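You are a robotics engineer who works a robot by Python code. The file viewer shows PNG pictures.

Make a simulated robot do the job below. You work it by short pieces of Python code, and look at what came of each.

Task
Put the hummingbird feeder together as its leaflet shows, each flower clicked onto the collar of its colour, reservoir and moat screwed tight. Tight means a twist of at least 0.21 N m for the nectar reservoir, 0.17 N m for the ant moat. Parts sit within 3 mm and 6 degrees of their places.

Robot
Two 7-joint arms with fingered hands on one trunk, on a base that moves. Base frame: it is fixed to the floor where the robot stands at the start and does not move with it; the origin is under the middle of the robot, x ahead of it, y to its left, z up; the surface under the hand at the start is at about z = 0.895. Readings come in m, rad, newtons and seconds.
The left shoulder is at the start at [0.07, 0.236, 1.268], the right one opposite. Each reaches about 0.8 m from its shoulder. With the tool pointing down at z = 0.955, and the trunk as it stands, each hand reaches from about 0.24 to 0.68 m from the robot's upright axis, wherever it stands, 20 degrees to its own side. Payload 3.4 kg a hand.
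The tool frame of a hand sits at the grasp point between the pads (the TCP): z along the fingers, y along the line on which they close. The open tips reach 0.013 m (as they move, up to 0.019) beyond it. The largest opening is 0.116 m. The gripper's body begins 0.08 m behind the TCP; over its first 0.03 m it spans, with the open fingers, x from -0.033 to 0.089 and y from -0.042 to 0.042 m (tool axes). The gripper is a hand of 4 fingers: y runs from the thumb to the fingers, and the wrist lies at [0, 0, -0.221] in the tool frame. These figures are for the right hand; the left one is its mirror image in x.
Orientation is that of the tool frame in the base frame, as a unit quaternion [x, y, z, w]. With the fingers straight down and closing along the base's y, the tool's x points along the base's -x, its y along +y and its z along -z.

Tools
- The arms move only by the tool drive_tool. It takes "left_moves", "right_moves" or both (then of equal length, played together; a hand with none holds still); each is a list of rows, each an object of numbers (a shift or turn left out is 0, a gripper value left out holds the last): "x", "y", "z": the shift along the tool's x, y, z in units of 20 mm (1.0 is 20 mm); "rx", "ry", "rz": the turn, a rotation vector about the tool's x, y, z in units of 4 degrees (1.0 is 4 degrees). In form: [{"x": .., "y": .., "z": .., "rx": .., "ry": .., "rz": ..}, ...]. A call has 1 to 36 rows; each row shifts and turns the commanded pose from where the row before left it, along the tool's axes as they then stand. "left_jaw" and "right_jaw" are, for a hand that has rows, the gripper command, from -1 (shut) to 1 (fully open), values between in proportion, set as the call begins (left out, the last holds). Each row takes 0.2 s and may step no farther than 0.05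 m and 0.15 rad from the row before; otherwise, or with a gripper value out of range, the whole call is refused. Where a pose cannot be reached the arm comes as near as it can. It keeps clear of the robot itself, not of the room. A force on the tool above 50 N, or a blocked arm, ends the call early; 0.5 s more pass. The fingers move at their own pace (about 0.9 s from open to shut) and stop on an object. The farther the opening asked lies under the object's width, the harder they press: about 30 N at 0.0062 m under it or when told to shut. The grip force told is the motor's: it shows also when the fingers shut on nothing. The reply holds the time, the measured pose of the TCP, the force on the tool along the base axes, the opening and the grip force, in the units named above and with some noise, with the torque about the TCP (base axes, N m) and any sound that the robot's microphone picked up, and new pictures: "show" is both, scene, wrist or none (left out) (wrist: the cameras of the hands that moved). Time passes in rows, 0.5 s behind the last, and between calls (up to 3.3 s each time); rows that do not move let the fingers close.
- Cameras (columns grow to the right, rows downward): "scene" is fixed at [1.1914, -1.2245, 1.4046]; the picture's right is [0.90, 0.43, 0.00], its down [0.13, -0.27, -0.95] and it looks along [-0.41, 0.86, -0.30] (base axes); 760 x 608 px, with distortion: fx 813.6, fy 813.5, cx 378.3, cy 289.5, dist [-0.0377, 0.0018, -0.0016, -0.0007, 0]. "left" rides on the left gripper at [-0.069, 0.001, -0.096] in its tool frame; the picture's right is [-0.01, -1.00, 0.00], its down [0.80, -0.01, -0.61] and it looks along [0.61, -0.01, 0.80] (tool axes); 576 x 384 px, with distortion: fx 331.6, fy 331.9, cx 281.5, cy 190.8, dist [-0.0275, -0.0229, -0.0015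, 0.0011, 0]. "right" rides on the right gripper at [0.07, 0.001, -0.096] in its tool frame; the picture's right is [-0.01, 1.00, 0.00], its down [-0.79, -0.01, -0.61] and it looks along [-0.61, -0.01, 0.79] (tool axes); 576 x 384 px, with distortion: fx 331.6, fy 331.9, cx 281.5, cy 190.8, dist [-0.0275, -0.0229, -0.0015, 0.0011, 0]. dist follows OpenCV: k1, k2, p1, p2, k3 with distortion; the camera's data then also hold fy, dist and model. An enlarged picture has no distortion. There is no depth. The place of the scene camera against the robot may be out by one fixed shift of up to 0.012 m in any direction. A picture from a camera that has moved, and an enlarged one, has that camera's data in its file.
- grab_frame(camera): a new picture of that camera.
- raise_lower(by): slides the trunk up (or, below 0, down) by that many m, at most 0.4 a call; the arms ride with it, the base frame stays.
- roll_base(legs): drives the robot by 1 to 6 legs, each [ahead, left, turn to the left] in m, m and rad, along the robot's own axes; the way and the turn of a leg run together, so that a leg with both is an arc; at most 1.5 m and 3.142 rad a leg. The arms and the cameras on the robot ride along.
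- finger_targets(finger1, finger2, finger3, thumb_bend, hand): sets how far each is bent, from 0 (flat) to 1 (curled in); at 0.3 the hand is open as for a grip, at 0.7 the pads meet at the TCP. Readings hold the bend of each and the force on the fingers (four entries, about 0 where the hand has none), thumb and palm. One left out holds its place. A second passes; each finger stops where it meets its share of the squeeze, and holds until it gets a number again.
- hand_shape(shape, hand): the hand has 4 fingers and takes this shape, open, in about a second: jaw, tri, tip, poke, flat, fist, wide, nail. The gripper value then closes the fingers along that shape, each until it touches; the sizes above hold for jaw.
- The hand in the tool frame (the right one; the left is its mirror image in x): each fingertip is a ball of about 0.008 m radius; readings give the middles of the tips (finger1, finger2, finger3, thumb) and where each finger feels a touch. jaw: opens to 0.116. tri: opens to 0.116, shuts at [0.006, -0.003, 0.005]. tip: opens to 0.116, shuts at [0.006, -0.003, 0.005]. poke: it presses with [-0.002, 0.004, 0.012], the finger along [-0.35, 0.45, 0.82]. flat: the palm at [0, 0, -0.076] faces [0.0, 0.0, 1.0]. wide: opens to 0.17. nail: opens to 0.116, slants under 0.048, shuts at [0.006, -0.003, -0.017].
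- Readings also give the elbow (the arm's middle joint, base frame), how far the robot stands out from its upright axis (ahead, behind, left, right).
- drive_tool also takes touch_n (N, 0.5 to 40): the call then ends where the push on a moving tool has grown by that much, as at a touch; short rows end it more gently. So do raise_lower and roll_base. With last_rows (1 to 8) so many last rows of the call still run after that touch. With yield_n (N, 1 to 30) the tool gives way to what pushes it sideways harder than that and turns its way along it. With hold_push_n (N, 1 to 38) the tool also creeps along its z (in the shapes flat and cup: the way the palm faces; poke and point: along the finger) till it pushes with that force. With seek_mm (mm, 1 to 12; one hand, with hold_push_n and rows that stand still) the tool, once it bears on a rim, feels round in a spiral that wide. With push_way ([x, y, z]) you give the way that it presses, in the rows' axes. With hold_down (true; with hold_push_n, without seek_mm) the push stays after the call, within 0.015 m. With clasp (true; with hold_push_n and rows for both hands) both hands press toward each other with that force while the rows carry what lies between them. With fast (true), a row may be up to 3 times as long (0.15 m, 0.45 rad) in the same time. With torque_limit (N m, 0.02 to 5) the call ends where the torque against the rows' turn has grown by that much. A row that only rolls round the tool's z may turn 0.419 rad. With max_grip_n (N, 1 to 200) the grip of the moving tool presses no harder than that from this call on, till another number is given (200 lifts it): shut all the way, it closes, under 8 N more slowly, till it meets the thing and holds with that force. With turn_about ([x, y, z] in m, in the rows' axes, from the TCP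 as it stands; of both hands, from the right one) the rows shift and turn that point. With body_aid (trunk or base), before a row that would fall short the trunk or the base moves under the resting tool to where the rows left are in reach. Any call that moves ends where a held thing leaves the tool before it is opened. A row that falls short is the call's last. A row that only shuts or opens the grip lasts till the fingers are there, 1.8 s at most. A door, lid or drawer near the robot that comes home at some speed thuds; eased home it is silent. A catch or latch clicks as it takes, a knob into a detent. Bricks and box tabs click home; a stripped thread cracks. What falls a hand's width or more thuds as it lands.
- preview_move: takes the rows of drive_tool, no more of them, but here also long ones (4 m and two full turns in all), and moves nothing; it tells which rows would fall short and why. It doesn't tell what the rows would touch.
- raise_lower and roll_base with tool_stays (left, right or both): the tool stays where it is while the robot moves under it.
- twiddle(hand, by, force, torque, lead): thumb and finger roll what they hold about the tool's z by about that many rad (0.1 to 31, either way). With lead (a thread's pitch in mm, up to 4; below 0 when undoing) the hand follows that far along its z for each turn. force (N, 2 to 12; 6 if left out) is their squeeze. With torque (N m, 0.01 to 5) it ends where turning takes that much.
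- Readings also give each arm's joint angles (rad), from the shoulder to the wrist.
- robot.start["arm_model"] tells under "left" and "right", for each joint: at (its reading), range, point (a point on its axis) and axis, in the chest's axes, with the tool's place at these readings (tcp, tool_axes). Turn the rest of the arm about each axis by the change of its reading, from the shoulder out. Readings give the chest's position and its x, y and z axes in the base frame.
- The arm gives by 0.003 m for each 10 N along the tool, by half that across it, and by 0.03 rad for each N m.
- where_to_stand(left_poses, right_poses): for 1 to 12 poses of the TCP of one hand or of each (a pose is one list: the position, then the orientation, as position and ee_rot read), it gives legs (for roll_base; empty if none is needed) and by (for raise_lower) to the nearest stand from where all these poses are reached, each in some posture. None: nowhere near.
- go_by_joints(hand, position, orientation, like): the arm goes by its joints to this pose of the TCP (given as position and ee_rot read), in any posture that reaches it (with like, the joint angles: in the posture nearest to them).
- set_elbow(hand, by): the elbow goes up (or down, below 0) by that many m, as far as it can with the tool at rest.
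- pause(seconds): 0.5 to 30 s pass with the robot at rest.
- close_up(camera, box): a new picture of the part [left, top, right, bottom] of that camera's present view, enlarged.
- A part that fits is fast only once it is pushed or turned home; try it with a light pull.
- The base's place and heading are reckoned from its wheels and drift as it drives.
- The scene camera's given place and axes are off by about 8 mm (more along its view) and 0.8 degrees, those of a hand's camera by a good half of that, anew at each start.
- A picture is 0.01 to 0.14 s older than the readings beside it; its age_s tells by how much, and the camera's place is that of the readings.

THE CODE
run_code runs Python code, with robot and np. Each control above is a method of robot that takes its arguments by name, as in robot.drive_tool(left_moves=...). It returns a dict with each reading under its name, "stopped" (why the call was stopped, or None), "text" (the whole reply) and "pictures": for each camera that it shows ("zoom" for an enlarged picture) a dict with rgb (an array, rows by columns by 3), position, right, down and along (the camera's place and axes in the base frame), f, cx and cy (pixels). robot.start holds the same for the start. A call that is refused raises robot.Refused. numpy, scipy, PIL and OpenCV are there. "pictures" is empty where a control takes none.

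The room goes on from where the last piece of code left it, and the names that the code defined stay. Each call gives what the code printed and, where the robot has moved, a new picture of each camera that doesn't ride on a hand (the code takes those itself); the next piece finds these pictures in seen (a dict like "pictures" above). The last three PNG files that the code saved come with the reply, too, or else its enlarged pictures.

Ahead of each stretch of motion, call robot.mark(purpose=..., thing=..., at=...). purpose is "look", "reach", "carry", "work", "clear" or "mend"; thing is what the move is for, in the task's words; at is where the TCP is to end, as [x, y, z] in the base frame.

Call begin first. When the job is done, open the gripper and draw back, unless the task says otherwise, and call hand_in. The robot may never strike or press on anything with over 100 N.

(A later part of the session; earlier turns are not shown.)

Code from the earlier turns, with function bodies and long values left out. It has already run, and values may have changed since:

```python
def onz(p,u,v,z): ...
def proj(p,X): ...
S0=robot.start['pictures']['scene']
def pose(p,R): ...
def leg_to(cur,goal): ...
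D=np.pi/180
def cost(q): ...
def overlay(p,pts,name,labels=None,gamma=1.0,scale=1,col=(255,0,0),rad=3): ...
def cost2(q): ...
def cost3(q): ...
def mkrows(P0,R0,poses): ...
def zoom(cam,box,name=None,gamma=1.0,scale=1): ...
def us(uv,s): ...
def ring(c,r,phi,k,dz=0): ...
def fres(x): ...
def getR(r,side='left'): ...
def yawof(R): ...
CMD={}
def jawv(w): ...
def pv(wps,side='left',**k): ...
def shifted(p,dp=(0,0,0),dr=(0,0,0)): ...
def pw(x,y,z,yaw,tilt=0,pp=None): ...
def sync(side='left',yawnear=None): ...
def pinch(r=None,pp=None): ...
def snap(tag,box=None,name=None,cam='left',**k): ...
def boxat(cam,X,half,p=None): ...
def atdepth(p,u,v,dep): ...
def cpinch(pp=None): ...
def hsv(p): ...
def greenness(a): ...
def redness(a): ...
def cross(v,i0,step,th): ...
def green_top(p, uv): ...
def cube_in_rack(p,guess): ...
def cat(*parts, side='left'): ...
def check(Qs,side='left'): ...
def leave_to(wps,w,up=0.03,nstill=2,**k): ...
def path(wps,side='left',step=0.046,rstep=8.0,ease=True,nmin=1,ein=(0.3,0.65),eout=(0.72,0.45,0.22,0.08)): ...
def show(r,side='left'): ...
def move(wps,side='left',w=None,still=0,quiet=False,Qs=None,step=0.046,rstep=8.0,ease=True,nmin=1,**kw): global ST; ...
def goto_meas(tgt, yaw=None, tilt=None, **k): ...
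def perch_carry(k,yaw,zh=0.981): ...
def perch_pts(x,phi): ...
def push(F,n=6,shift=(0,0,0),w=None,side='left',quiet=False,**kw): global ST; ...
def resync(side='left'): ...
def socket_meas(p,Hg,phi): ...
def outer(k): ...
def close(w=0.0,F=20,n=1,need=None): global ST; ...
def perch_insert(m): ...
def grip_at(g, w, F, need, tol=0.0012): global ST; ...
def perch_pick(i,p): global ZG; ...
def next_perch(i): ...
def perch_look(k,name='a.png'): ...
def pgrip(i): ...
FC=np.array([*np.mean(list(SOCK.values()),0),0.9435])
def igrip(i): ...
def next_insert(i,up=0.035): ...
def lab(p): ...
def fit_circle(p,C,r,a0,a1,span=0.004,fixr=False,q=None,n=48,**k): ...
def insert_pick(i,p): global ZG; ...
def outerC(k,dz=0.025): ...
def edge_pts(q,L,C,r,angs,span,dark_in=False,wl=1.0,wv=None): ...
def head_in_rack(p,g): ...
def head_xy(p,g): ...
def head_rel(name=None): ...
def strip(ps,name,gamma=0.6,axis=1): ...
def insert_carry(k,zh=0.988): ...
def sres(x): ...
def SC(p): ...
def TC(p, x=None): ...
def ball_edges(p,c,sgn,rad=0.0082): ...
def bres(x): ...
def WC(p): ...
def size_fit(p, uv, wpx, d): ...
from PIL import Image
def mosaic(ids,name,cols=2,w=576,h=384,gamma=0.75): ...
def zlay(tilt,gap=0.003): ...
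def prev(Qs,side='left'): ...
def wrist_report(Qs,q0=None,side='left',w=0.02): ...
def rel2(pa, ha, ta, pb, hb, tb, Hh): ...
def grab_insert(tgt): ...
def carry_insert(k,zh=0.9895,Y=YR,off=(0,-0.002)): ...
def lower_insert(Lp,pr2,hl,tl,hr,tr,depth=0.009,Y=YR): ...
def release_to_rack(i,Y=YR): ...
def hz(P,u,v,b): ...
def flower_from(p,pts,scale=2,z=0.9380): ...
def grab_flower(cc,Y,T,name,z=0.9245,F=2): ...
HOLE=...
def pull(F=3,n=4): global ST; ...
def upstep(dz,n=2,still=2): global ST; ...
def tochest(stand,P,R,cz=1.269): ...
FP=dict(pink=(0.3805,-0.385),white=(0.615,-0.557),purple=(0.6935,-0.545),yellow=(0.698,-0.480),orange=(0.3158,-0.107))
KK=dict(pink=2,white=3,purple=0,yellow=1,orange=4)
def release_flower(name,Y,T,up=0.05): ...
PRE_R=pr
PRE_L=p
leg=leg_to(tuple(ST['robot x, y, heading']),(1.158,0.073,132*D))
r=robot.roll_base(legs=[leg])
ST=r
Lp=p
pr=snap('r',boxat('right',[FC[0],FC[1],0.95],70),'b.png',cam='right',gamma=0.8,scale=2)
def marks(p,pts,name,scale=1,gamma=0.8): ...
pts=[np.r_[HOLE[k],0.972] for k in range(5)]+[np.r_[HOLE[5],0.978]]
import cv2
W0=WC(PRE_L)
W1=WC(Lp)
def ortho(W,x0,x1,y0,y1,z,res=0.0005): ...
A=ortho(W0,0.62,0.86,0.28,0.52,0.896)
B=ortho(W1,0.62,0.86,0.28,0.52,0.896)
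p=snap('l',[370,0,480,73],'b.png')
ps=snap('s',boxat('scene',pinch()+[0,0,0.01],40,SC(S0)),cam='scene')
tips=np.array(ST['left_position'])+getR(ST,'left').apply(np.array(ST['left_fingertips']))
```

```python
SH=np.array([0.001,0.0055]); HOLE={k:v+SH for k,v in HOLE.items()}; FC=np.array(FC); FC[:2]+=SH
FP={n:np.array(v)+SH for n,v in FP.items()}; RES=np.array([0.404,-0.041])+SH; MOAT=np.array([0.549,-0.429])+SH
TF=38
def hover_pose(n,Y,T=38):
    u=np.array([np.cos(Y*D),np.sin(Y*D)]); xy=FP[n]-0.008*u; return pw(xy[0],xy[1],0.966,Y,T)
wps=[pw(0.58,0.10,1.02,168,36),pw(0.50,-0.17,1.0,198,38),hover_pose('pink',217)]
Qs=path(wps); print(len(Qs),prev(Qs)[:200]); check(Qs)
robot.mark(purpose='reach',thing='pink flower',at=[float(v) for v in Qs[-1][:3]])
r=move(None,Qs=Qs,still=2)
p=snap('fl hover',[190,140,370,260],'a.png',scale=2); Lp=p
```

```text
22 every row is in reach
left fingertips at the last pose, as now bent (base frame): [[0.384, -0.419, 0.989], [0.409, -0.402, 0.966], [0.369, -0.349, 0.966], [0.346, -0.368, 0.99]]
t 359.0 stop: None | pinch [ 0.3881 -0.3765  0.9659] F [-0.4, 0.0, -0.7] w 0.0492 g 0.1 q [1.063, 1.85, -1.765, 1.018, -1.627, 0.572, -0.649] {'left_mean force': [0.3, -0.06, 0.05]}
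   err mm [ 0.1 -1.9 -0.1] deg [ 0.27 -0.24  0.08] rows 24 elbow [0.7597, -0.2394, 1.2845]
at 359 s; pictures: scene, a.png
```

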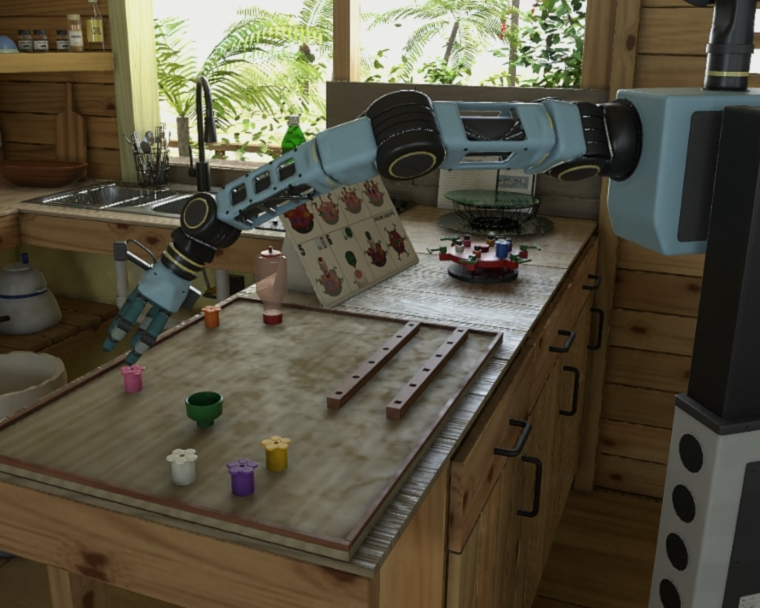

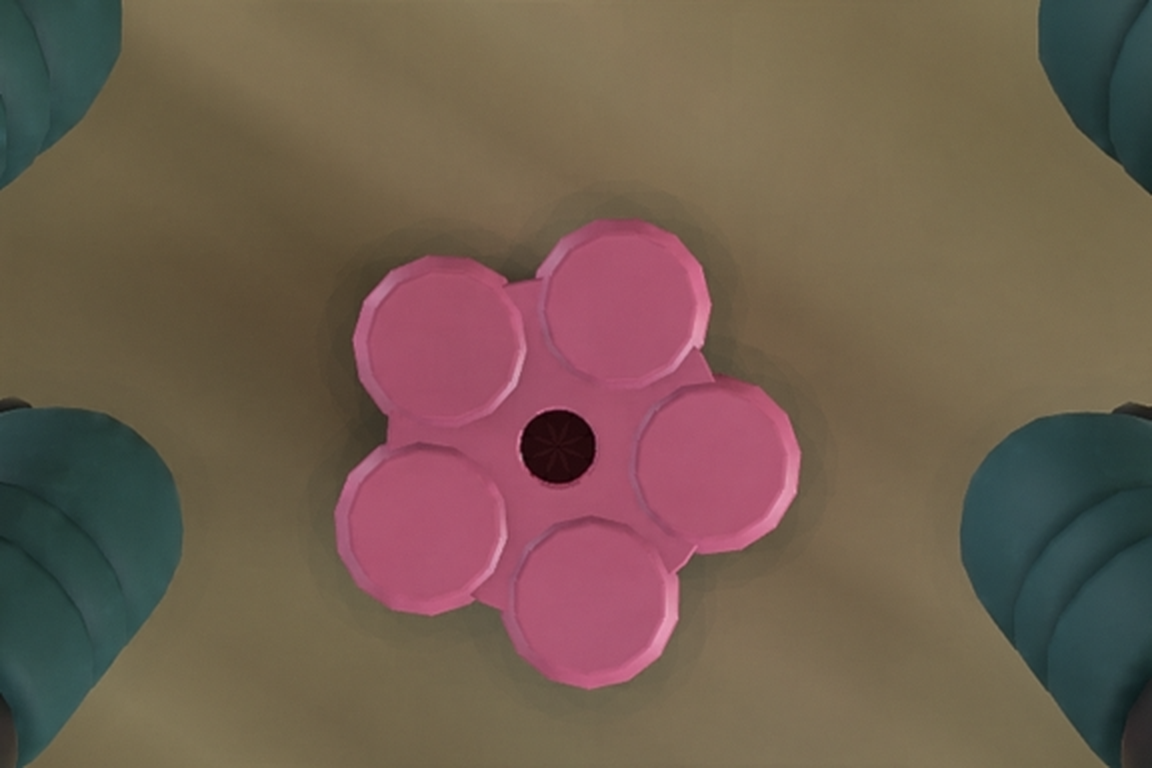

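```python
def pick_flower(name,Lp,pts,Y,T=38,z=0.9272):
    cc,az=flower_from(Lp,pts,z=0.940)
    c0=cpinch(); c=np.array([cc[0],cc[1],z])+0.4*(c0-pinch())
    Qs=path([pw(c[0],c[1],c[2]+0.018,Y,T),pw(*c,Y,T)],step=0.009,ease=False); check(Qs)
    robot.mark(purpose='reach',thing=name+' flower',at=[float(v) for v in Qs[-1][:3]])
    r=move(None,Qs=Qs,still=1,w=0.046,max_grip_n=200)
    print('off centre mm',(pinch()-cc)[:2]*1000)
    r=close(0.0,1.5,n=1,need=0.3)
    ff=r['left_finger forces']; gap=r['left_fingertips'][1][1]-r['left_fingertips'][2][1]; print(gap)
    return (min(ff[1],ff[2])>0.5 and 0.035<gap<0.046),cc,az
ok,cc,az=pick_flower('pink',Lp,[(624,303),(715,465),(592,602),(421,528),(440,341)],217); print(ok)
p=snap('fl grip',[190,170,370,290],'a.png',scale=2); Lp=p
ps=snap('s',boxat('scene',[cc[0],cc[1]-0.005,0.93],30,SC(S0)),'b.png',cam='scene',gamma=0.8)
```

```text
flower [ 0.386  -0.3796  0.94  ] az 49.5 r 0.01216
t 360.5 stop: None | pinch [ 0.3866 -0.3799  0.9268] F [0.0, -0.5, 0.4] w 0.0465 g 0.1 q [1.049, 1.742, -1.92, 0.902, -1.48, 0.452, -0.674] {}
   err mm [ 0.7 -1.2 -0.5] deg [ 0.37 -0.2   0.04] rows 6 elbow [0.7391, -0.2238, 1.2674]
off centre mm [ 0.6718 -0.3584]
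t 362.8 stop: None | pinch [ 0.3869 -0.3801  0.9273] F [-0.6, 0.0, 0.9] w 0.0019 g 1.3 q [1.047, 1.742, -1.92, 0.902, -1.48, 0.454, -0.674] {'left_mean force': [-0.09, 0.1, -0.07]}
   tips [[-0.0187, 0.0064, 0.0061], [0.0188, 0.0196, 0.0052], [0.0181, -0.0188, 0.0046], [-0.0183, -0.0062, 0.0043]] [0.0, 1.6, 1.7, 0.0, 0.1, 0.0]
0.038400000000000004
True
at 363 s; pictures: scene, a.png, b.png
```

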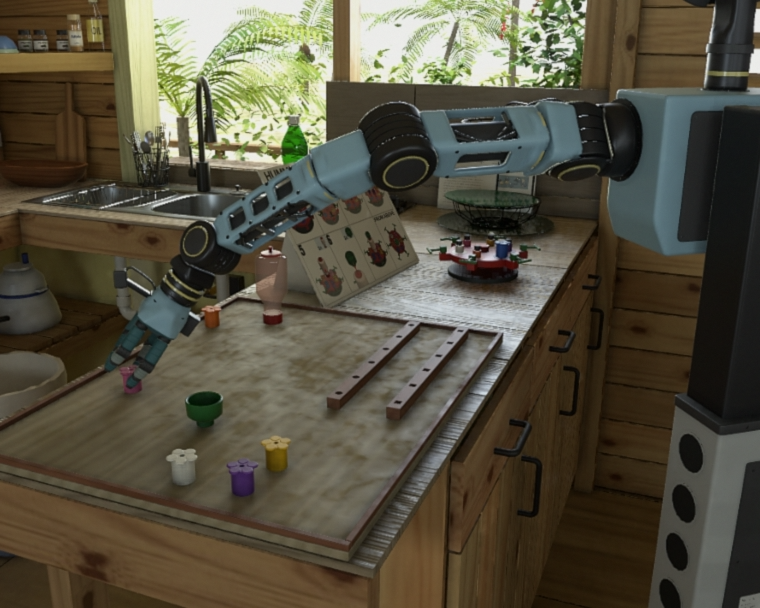

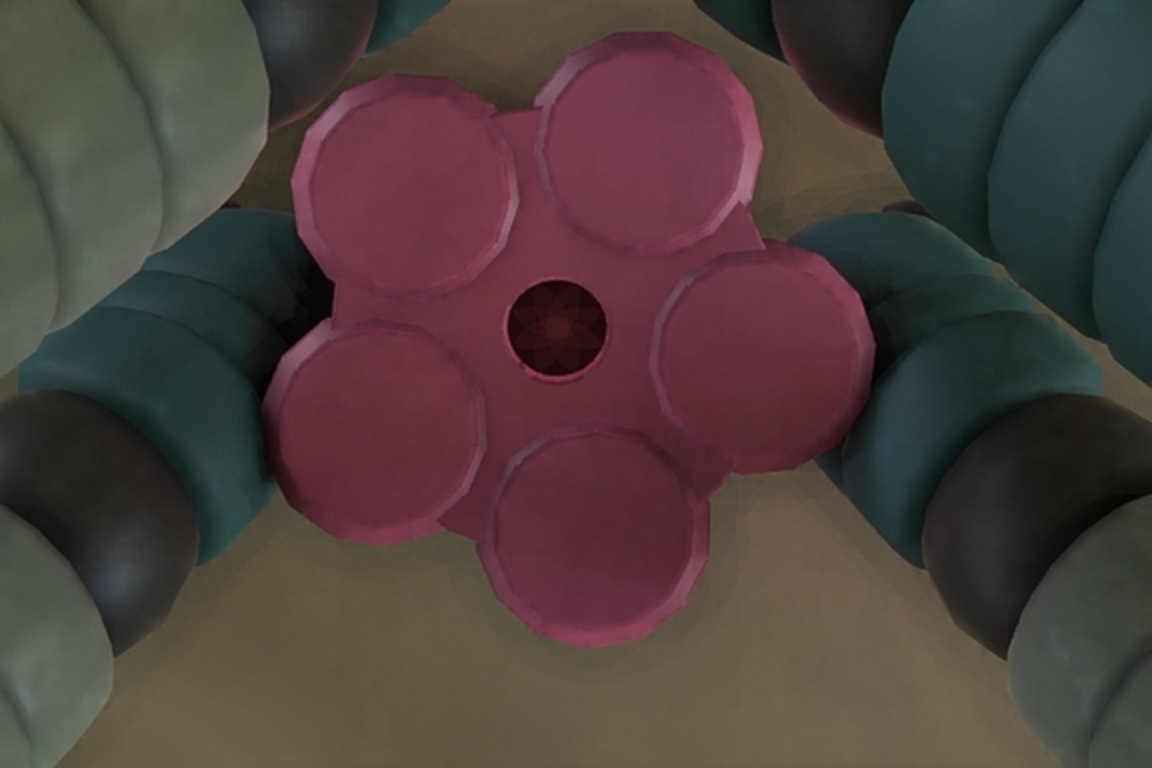

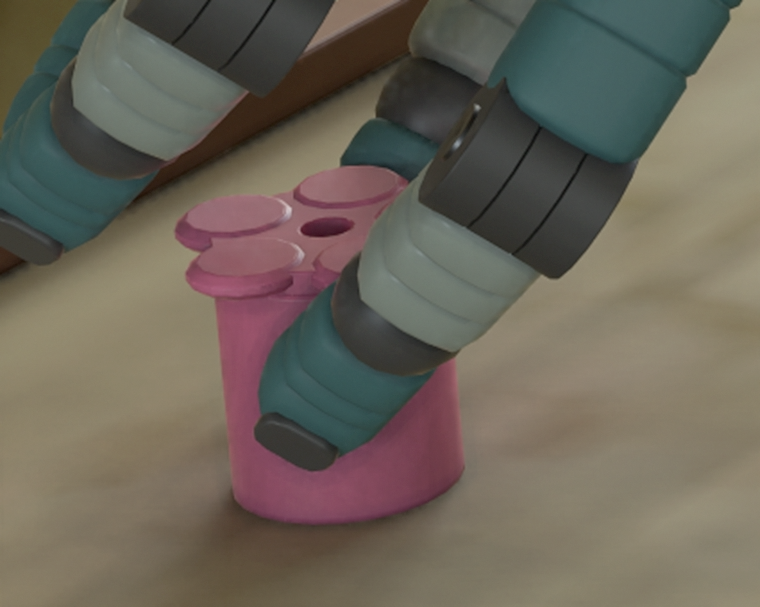

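```python
def carry_flower(name,mids,Y2,T=38,zh=0.9975,off=(0,0)):
    c=cpinch(); Y1=CMD['left']['yaw']; Ct=HOLE[KK[name]]+np.array(off); u=np.array([np.cos(Y2*D),np.sin(Y2*D)])
    wps=[pw(c[0],c[1],c[2]+0.022,Y1,T)]+[pw(*m,T) for m in mids]+[pw(*(Ct-0.03*u),1.014,Y2,T),pw(*Ct,zh,Y2,T)]
    Qs=path(wps,step=0.036,rstep=6); print(len(Qs))
    if len(Qs)>36: check(Qs[np.round(np.linspace(0,len(Qs)-1,36)).astype(int)])
    else: check(Qs)
    robot.mark(purpose='carry',thing=name+' flower',at=[float(v) for v in Qs[-1][:3]])
    if len(Qs)>33:
        Qs=path(wps,step=0.036*len(Qs)/32,rstep=6*len(Qs)/32); print('->',len(Qs)); check(Qs)
    r=move(None,Qs=Qs,still=min(3,36-len(Qs))); print(r['left_finger forces'])
    return look_flower(name,0.972)
def look_flower(name,z,left=True):
    Ct=HOLE[KK[name]]
    p=snap('fl over',[130,90,430,290],'a.png',scale=2,gamma=0.85) if left else None
    pr=snap('r',boxat('right',[Ct[0],Ct[1],z-0.002],30),'b.png',cam='right',gamma=0.75,scale=2)
    ps=snap('s',boxat('scene',[Ct[0],Ct[1]-0.005,z],20,SC(S0)),'c.png',cam='scene',gamma=0.8)
    return p,pr,ps
Y=217+(20.8-az+36)%72-36-72; print(Y)
Lp,pr2,ps=carry_flower('pink',[(0.50,-0.17,0.985,198),(0.56,0.06,1.0,165),(0.59,0.32,1.015,130)],Y)
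```

```text
116.31654705956808
31
t 370.4 stop: None | pinch [0.5797 0.5122 0.9994] F [0.4, 0.0, 0.0] w 0.0046 g 1.5 q [1.288, 0.447, -1.325, 1.107, -2.124, 0.951, -1.124] {'left_mean force': [-0.11, -0.02, -0.02]}
   err mm [-0.3  0.6  1.9] deg [-0.05  0.09  0.  ] rows 34 elbow [0.6921, 0.0981, 1.2006]
[0.0, 1.0, 1.0, 0.0, 0.1, 0.0]
at 370 s; pictures: scene, a.png, b.png, c.png
```

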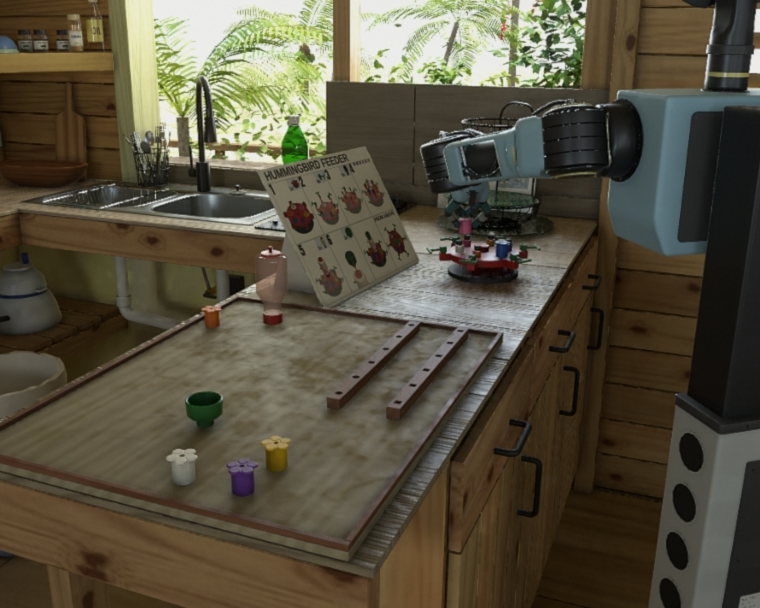

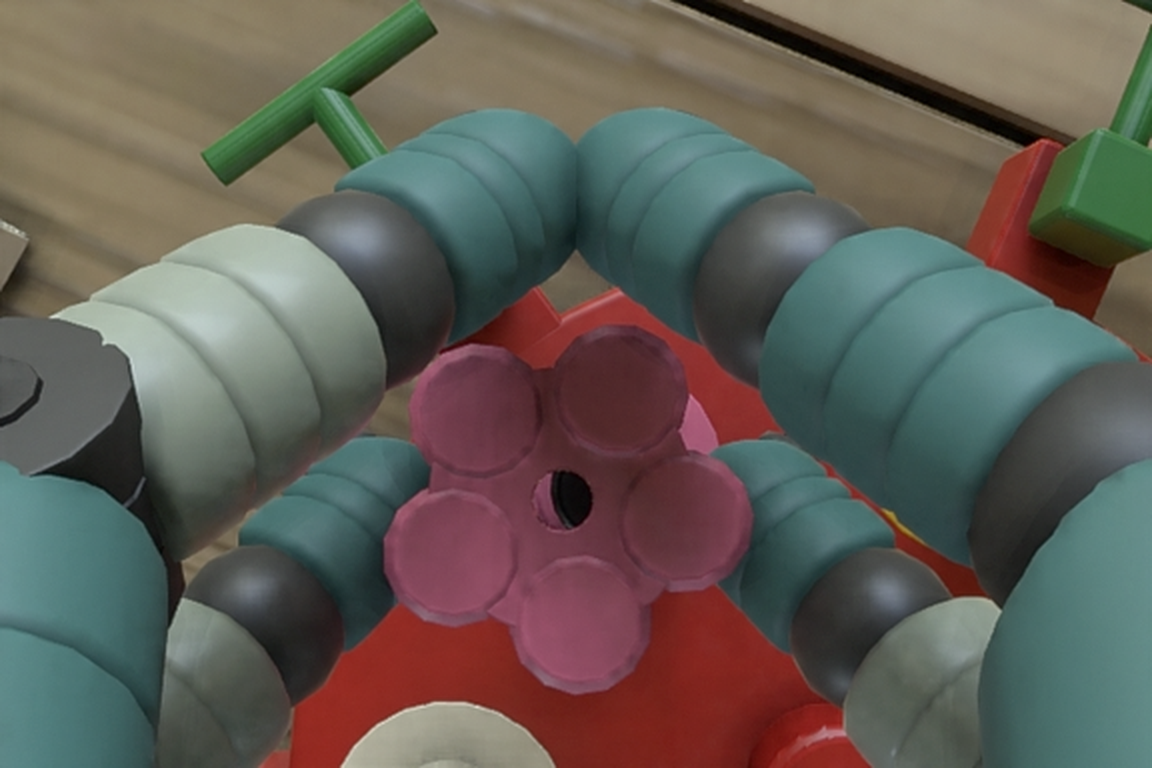

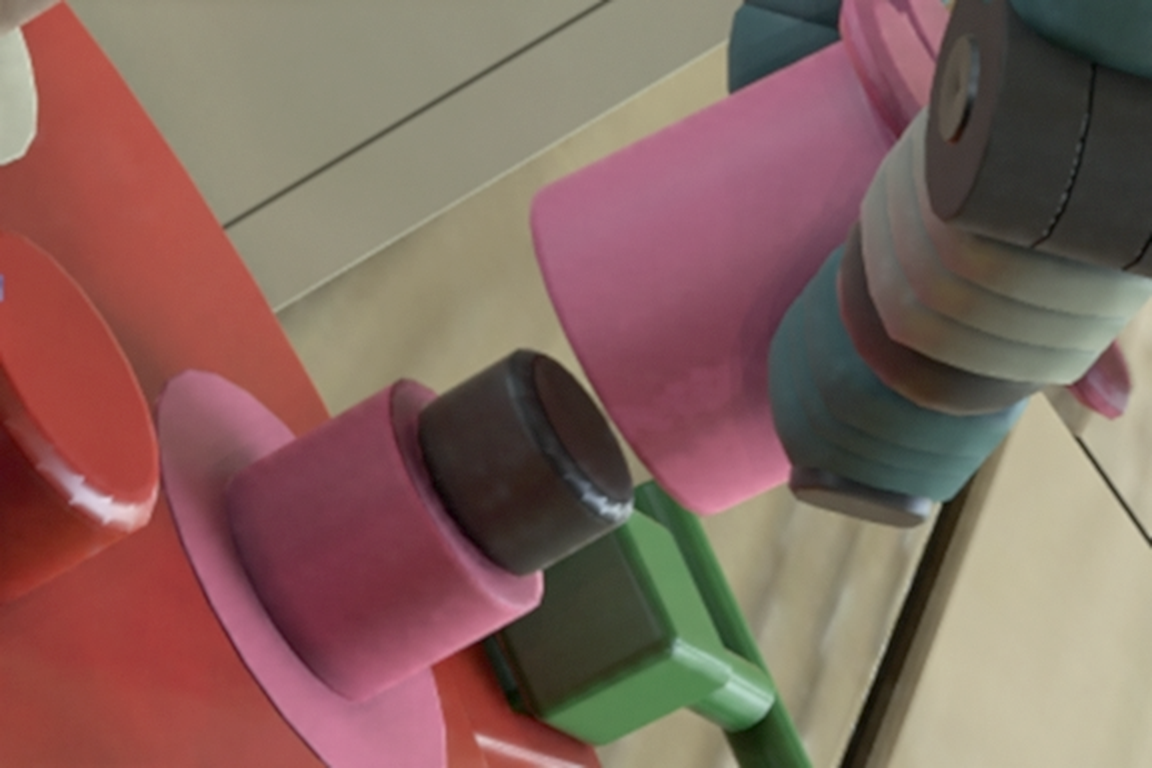

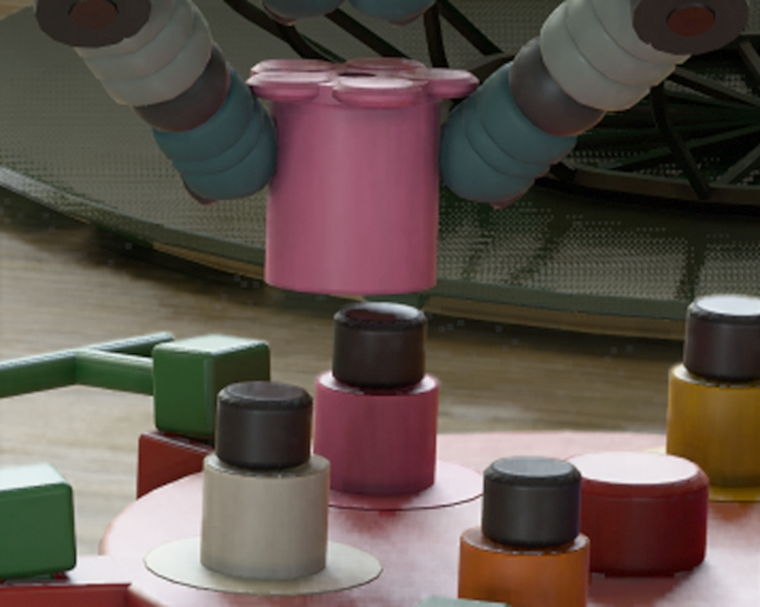

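```python
def centre_flower(name,pr2,ps,hs,ms,hr,mr,Y,T,Tnew=None,gap=0.002,gain=1.0,dY=0):
    Hh=np.r_[HOLE[KK[name]],0.9615]; Tnew=T if Tnew is None else Tnew
    d=rel2(SC(ps),hs,ms,pr2,us(hr,2),us(mr,2),Hh); print('mouth-collar',d*1000)
    assert np.linalg.norm(d[:2])<0.009
    u=np.array([np.cos(Y*D),np.sin(Y*D),0])
    c0=cpinch(); c=c0-gain*np.r_[d[:2],0]+0.5*np.r_[(pinch()-c0)[:2],0]-0.022*(Tnew-T)*D*u
    z1=c0[2]-d[2]+gap+0.5*(pinch()-c0)[2]
    Qs=path([pw(c[0],c[1],c0[2]-min(0.0015,0.2*(c0[2]-z1)),Y+dY,Tnew),pw(c[0],c[1],z1,Y+dY,Tnew)],step=0.0035,rstep=2.5,ease=False); check(Qs)
    r=move(None,Qs=Qs,still=1,**({'touch_n':4} if gap<0 else {})); print(r['left_finger forces'])
    return d
d=centre_flower('pink',pr2,ps,(377,383),(350.5,283),(467,490),(619,355),Y,38,42); TF=42
_,pr2,ps=look_flower('pink',0.965,left=False)
```

```text
mouth-collar [-3.8716 -2.5774 15.7136]
t 371.7 stop: None | pinch [0.5845 0.5122 0.9862] F [-0.5, 0.1, 0.0] w 0.0046 g 1.2 q [1.243, 0.489, -1.34, 1.194, -2.222, 0.873, -1.026] {}
   err mm [-0.  -0.8  1.5] deg [-0.4   0.02  0.09] rows 6 elbow [0.6916, 0.0855, 1.1896]
[0.1, 1.0, 0.9, 0.1, 0.0, 0.0]
at 372 s; pictures: scene, b.png, c.png
```

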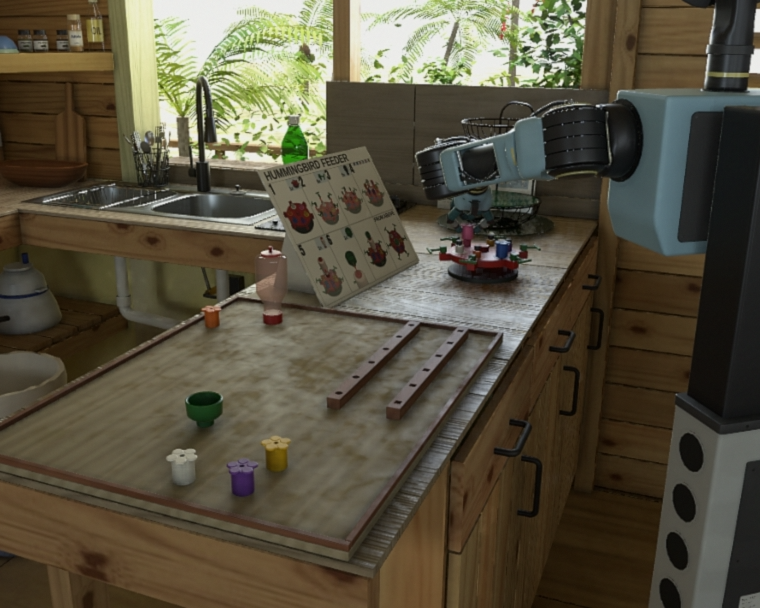

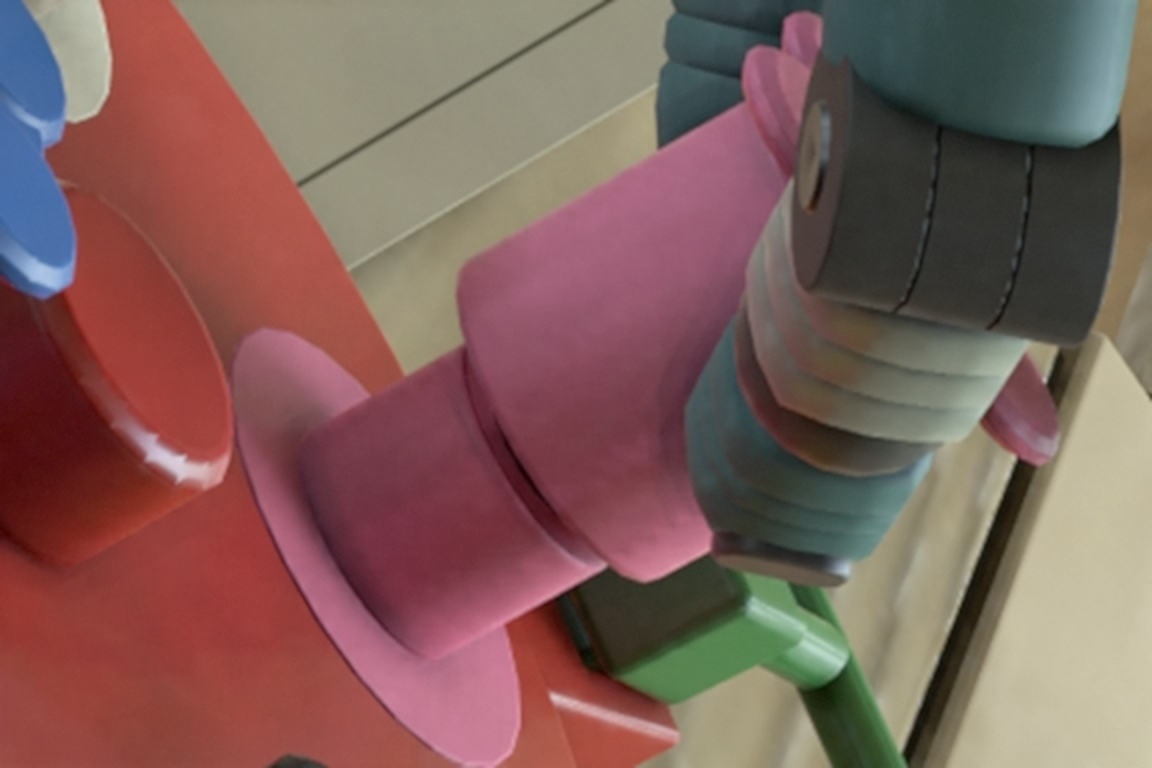

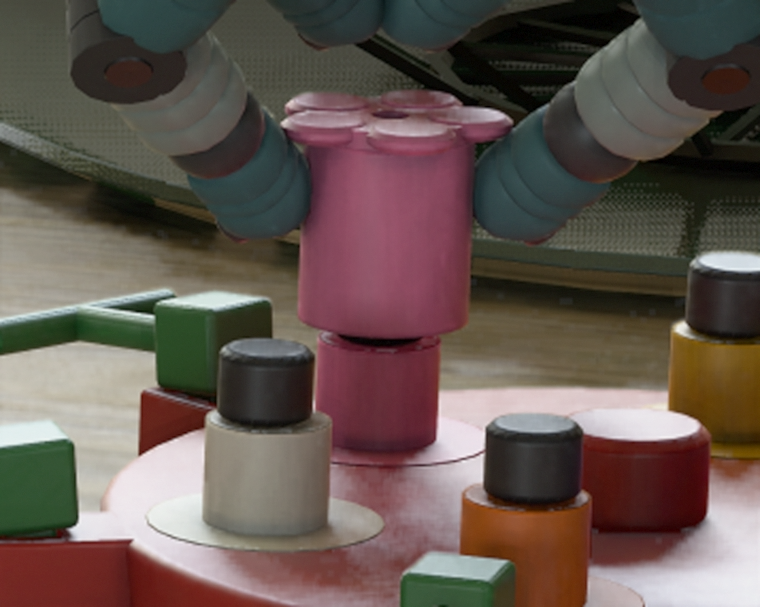

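```python
d=centre_flower('pink',pr2,ps,(379,338),(383,318.5),(541,451),(550,424),Y,TF,gap=-0.009,gain=0.9)
pr=snap('r',boxat('right',[*HOLE[2],0.963],30),'b.png',cam='right',gamma=0.75)
ps=snap('s',boxat('scene',[HOLE[2][0],HOLE[2][1]-0.005,0.965],20,SC(S0)),'c.png',cam='scene',gamma=0.8)
```

```text
mouth-collar [ 1.2451 -1.4378  2.9712]
t 373.1 stop: None | pinch [0.5836 0.5124 0.9735] F [-0.7, -0.4, 0.1] w 0.0046 g 1.4 q [1.225, 0.476, -1.346, 1.162, -2.229, 0.845, -1.033] {}
   err mm [ 0.2 -1.4 -0. ] deg [-0.4   0.02  0.09] rows 5 elbow [0.6928, 0.0892, 1.1849]
[0.0, 1.0, 1.2, 0.1, 0.1, 0.0]
at 373 s; pictures: scene, b.png, c.png
```

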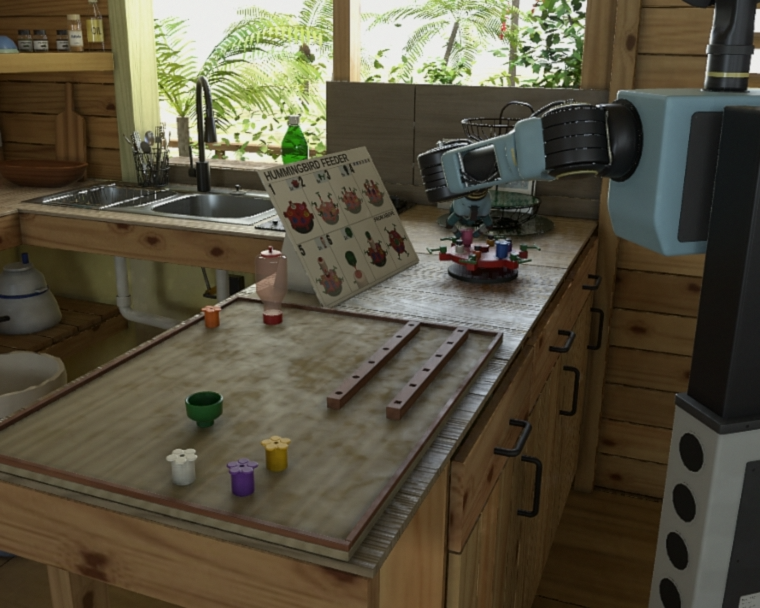

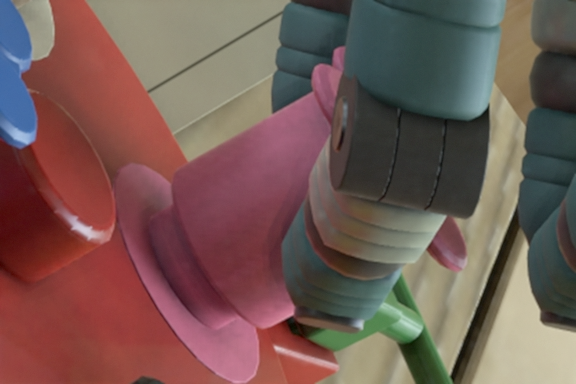

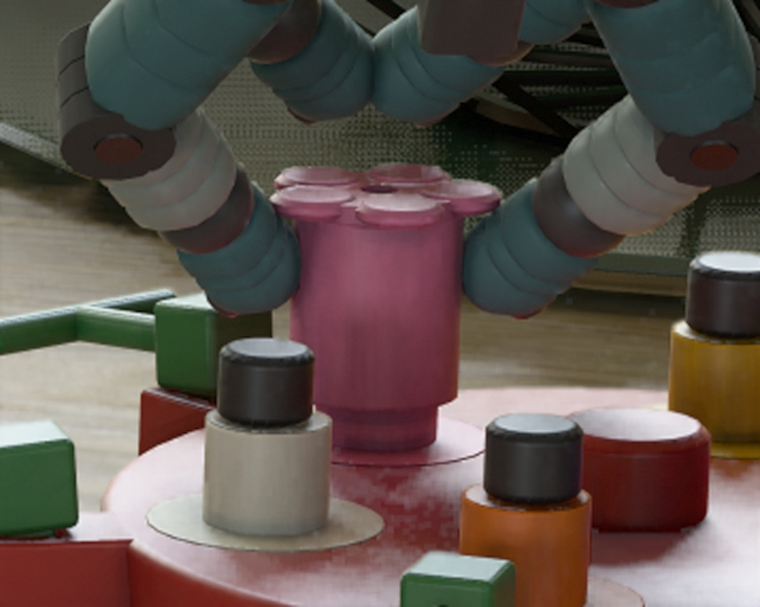

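```python
def press_flower(name,F=18):
    robot.mark(purpose='work',thing='press '+name+' flower home',at=[float(v) for v in CMD['left']['P']-[0,0,0.007]])
    r=close(0.0,22,n=1,need=10)
    r=push(F,n=7); heard=r.get('heard')
    if heard!='snap': print('NO SNAP',heard); return False
    robot.mark(purpose='work',thing='light pull on '+name+' flower',at=[float(v) for v in CMD['left']['P']+[0,0,0.003]])
    f=r['left_contact_force'][2]
    r=upstep(0.00036*(f+1))
    for i in range(4):
        f=r['left_contact_force'][2]
        if (f<-1.5 and r['left_mean force'][2]<-0.7) or r.get('heard'): break
        r=upstep(min(0.003,max(0.0007,(f+2.3)*0.00036)),n=1)
    Ct=HOLE[KK[name]]
    snap('r',boxat('right',[*Ct,0.958],30),'b.png',cam='right',gamma=0.75)
    snap('s',boxat('scene',[Ct[0],Ct[1]-0.005,0.962],20,SC(S0)),'c.png',cam='scene',gamma=0.8)
    return r.get('heard') is None and r['left_contact_force'][2]<-1
ok=press_flower('pink'); print(ok)
```

```text
t 373.7 stop: None | pinch [0.5835 0.5124 0.9735] F [-0.7, -0.2, 0.4] w 0.0047 g 22.0 q [1.225, 0.476, -1.346, 1.162, -2.227, 0.845, -1.033] {'left_mean force': [-0.11, -0.1, -0.08]}
   tips [[-0.0191, 0.005, 0.0057], [0.0189, 0.0188, 0.0038], [0.0191, -0.0172, 0.0038], [-0.0195, -0.0034, 0.0038]] [0.0, 18.7, 18.8, 0.0, 0.0, 0.1]
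t 375.3 stop: None | pinch [0.5843 0.5139 0.964 ] F [-2.5, -0.7, 17.4] w 0.0051 g 22.1 q [1.211, 0.457, -1.351, 1.127, -2.236, 0.815, -1.04] {'left_mean force': [-1.22, 0.02, 10.32], 'heard': 'snap'}
   moved mm [ 0.9  1.4 -9.5]
dz 6.6 z 0.9656 F [-1.4, -0.3, 4.7] [-2.12, 0.71, 6.65] None None
dz 2.5 z 0.9659 F [-0.7, -0.1, 3.1] [-0.66, 0.13, 3.5] None None
dz 1.9 z 0.9658 F [0.9, -1.2, -3.0] [0.91, -0.53, -1.13] None None
True
at 378 s; pictures: scene, b.png, c.png
```

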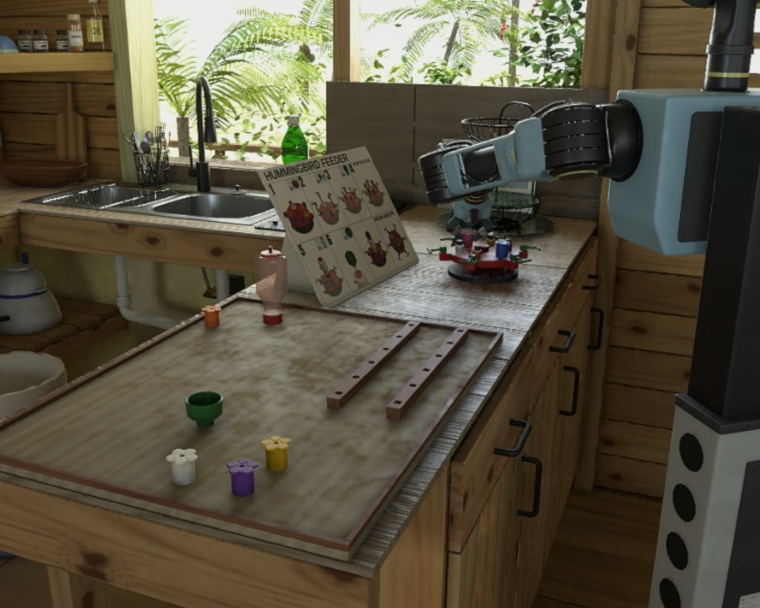

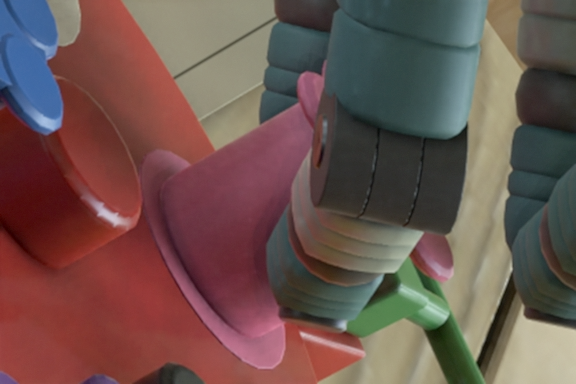

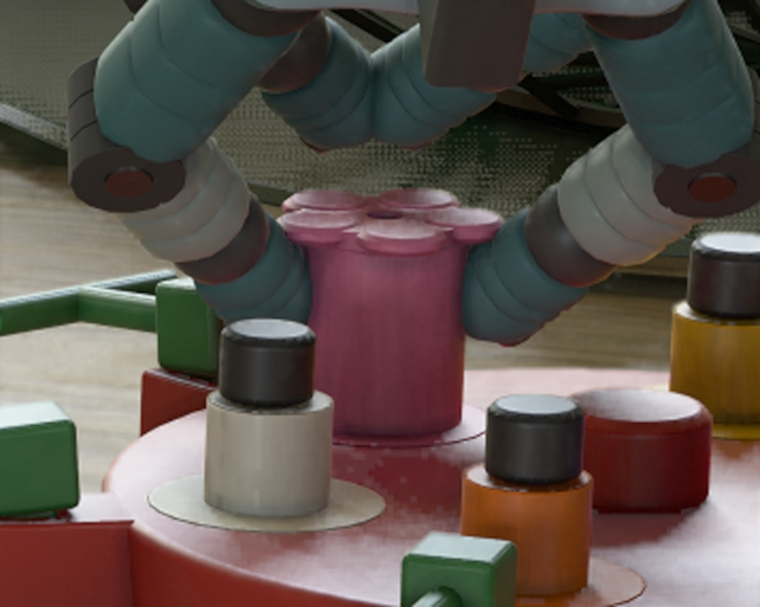

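```python
HOLE={k:v+np.array([0.0035,0.0015]) for k,v in HOLE.items()}
def to_flower(prevname,Yp,Tp,name,Y1,mids,T=38):
    release_flower(prevname,Yp,Tp,0.04)
    snap('r',boxat('right',[FC[0],FC[1],0.955],62),'b.png',cam='right',gamma=0.8)
    wps=[pw(*m,T) for m in mids]+[hover_pose(name,Y1,T)]
    Qs=path(wps); print(len(Qs)); check(Qs)
    robot.mark(purpose='reach',thing=name+' flower',at=[float(v) for v in Qs[-1][:3]])
    r=move(None,Qs=Qs,still=2)
    return snap('fl hover',[190,140,370,260],'a.png',scale=2)
Lp=to_flower('pink',Y,TF,'yellow',246,[(0.595,0.40,1.025,122),(0.575,0.05,1.015,170),(0.62,-0.30,0.995,222)])
```

```text
t 379.9 stop: None | pinch [0.5903 0.4991 1.0075] F [0.5, 0.4, -0.5] w 0.0484 g 0.1 q [1.262, 0.552, -1.33, 1.307, -2.222, 0.929, -0.991] {}
   err mm [ 0.3 -1.4 -0.8] deg [-0.23  0.09  0.02] rows 6 elbow [0.6829, 0.071, 1.1986]
26
t 386.3 stop: None | pinch [ 0.7051 -0.468   0.9627] F [0.6, 0.1, 0.5] w 0.0484 g 0.0 q [0.766, 2.519, -2.121, 1.874, -2.407, 0.405, 0.6] {'left_mean force': [-0.02, -0.23, -0.18]}
   err mm [ 2.8 -0.9 -3.3] deg [ 0.35 -0.08 -0.09] rows 28 elbow [0.8991, -0.2597, 1.4093]
at 386 s; pictures: scene, b.png, a.png
```

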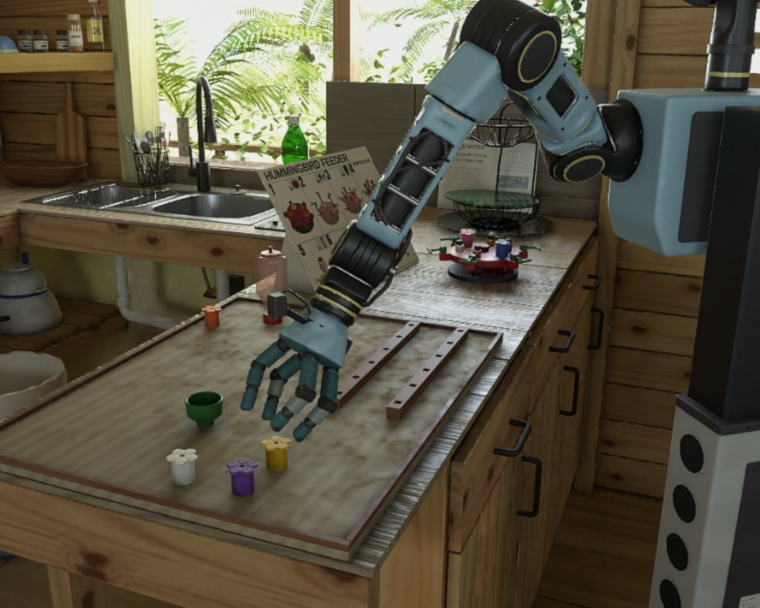

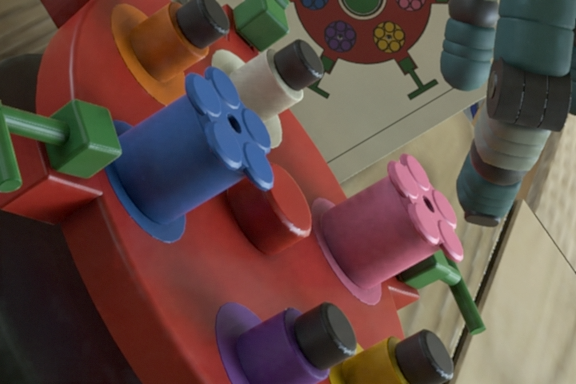

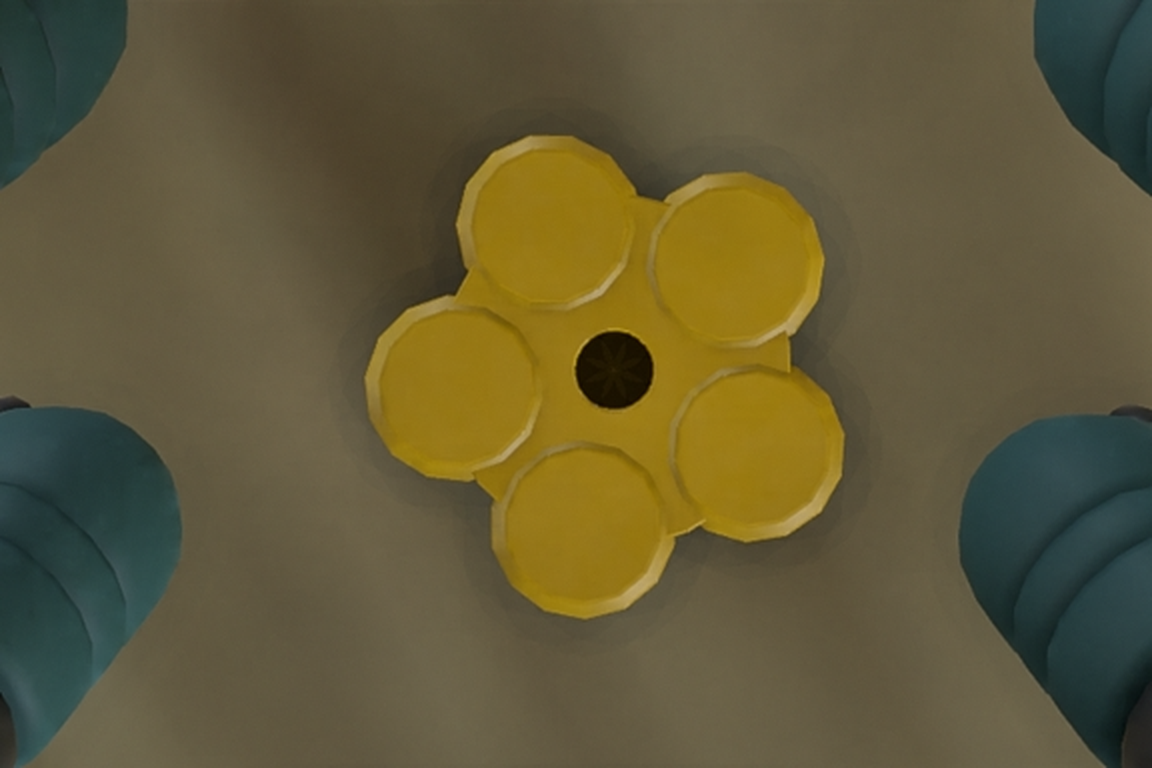

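```python
ok,cc,az=pick_flower('yellow',Lp,[(548,222),(735,260),(757,453),(582,529),(454,387)],246); print(ok)
p=snap('fl grip',[190,170,370,290],'d.png')
Y=246+(20.8-az+36)%72-36-72; print(Y); TF=38
if ok and 132<Y<150: Lp,pr2,ps=carry_flower('yellow',[(0.62,-0.30,0.98,222),(0.575,0.02,1.0,178),(0.63,0.34,1.018,146)],Y)
```

```text
flower [ 0.6984 -0.4756  0.94  ] az 54.5 r 0.01223
t 387.7 stop: None | pinch [ 0.6983 -0.4752  0.9259] F [-0.2, -0.2, -0.5] w 0.0462 g 0.1 q [0.906, 2.436, -2.208, 1.775, -2.475, 0.433, 0.627] {}
   err mm [ 1.   0.  -2.6] deg [ 0.34 -0.13 -0.24] rows 6 elbow [0.8938, -0.2776, 1.3717]
off centre mm [-0.0834  0.4272]
t 390.1 stop: None | pinch [ 0.6983 -0.475   0.926 ] F [-0.9, 0.0, 0.4] w 0.003 g 1.6 q [0.906, 2.436, -2.208, 1.775, -2.473, 0.433, 0.627] {'left_mean force': [0.05, 0.0, 0.23]}
   tips [[-0.0199, 0.008, 0.0049], [0.0189, 0.02, 0.0053], [0.0188, -0.0199, 0.0053], [-0.0184, -0.0048, 0.0045]] [0.0, 1.1, 1.1, 0.1, 0.0, 0.1]
0.039900000000000005
True
140.27303057413667
35
-> 32
t 397.9 stop: None | pinch [0.631  0.5452 0.9955] F [0.1, 0.2, -0.7] w 0.0033 g 1.7 q [1.225, 0.157, -1.211, 0.993, -2.564, 1.225, -0.574] {'left_mean force': [-0.24, -0.09, -0.01]}
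   err mm [-0.1 -0.8 -1.9] deg [0.1  0.03 0.15] rows 35 elbow [0.7435, 0.158, 1.1854]
[0.0, 1.5, 1.5, 0.1, 0.0, 0.0]
at 398 s; pictures: scene, a.png, b.png, c.png
```

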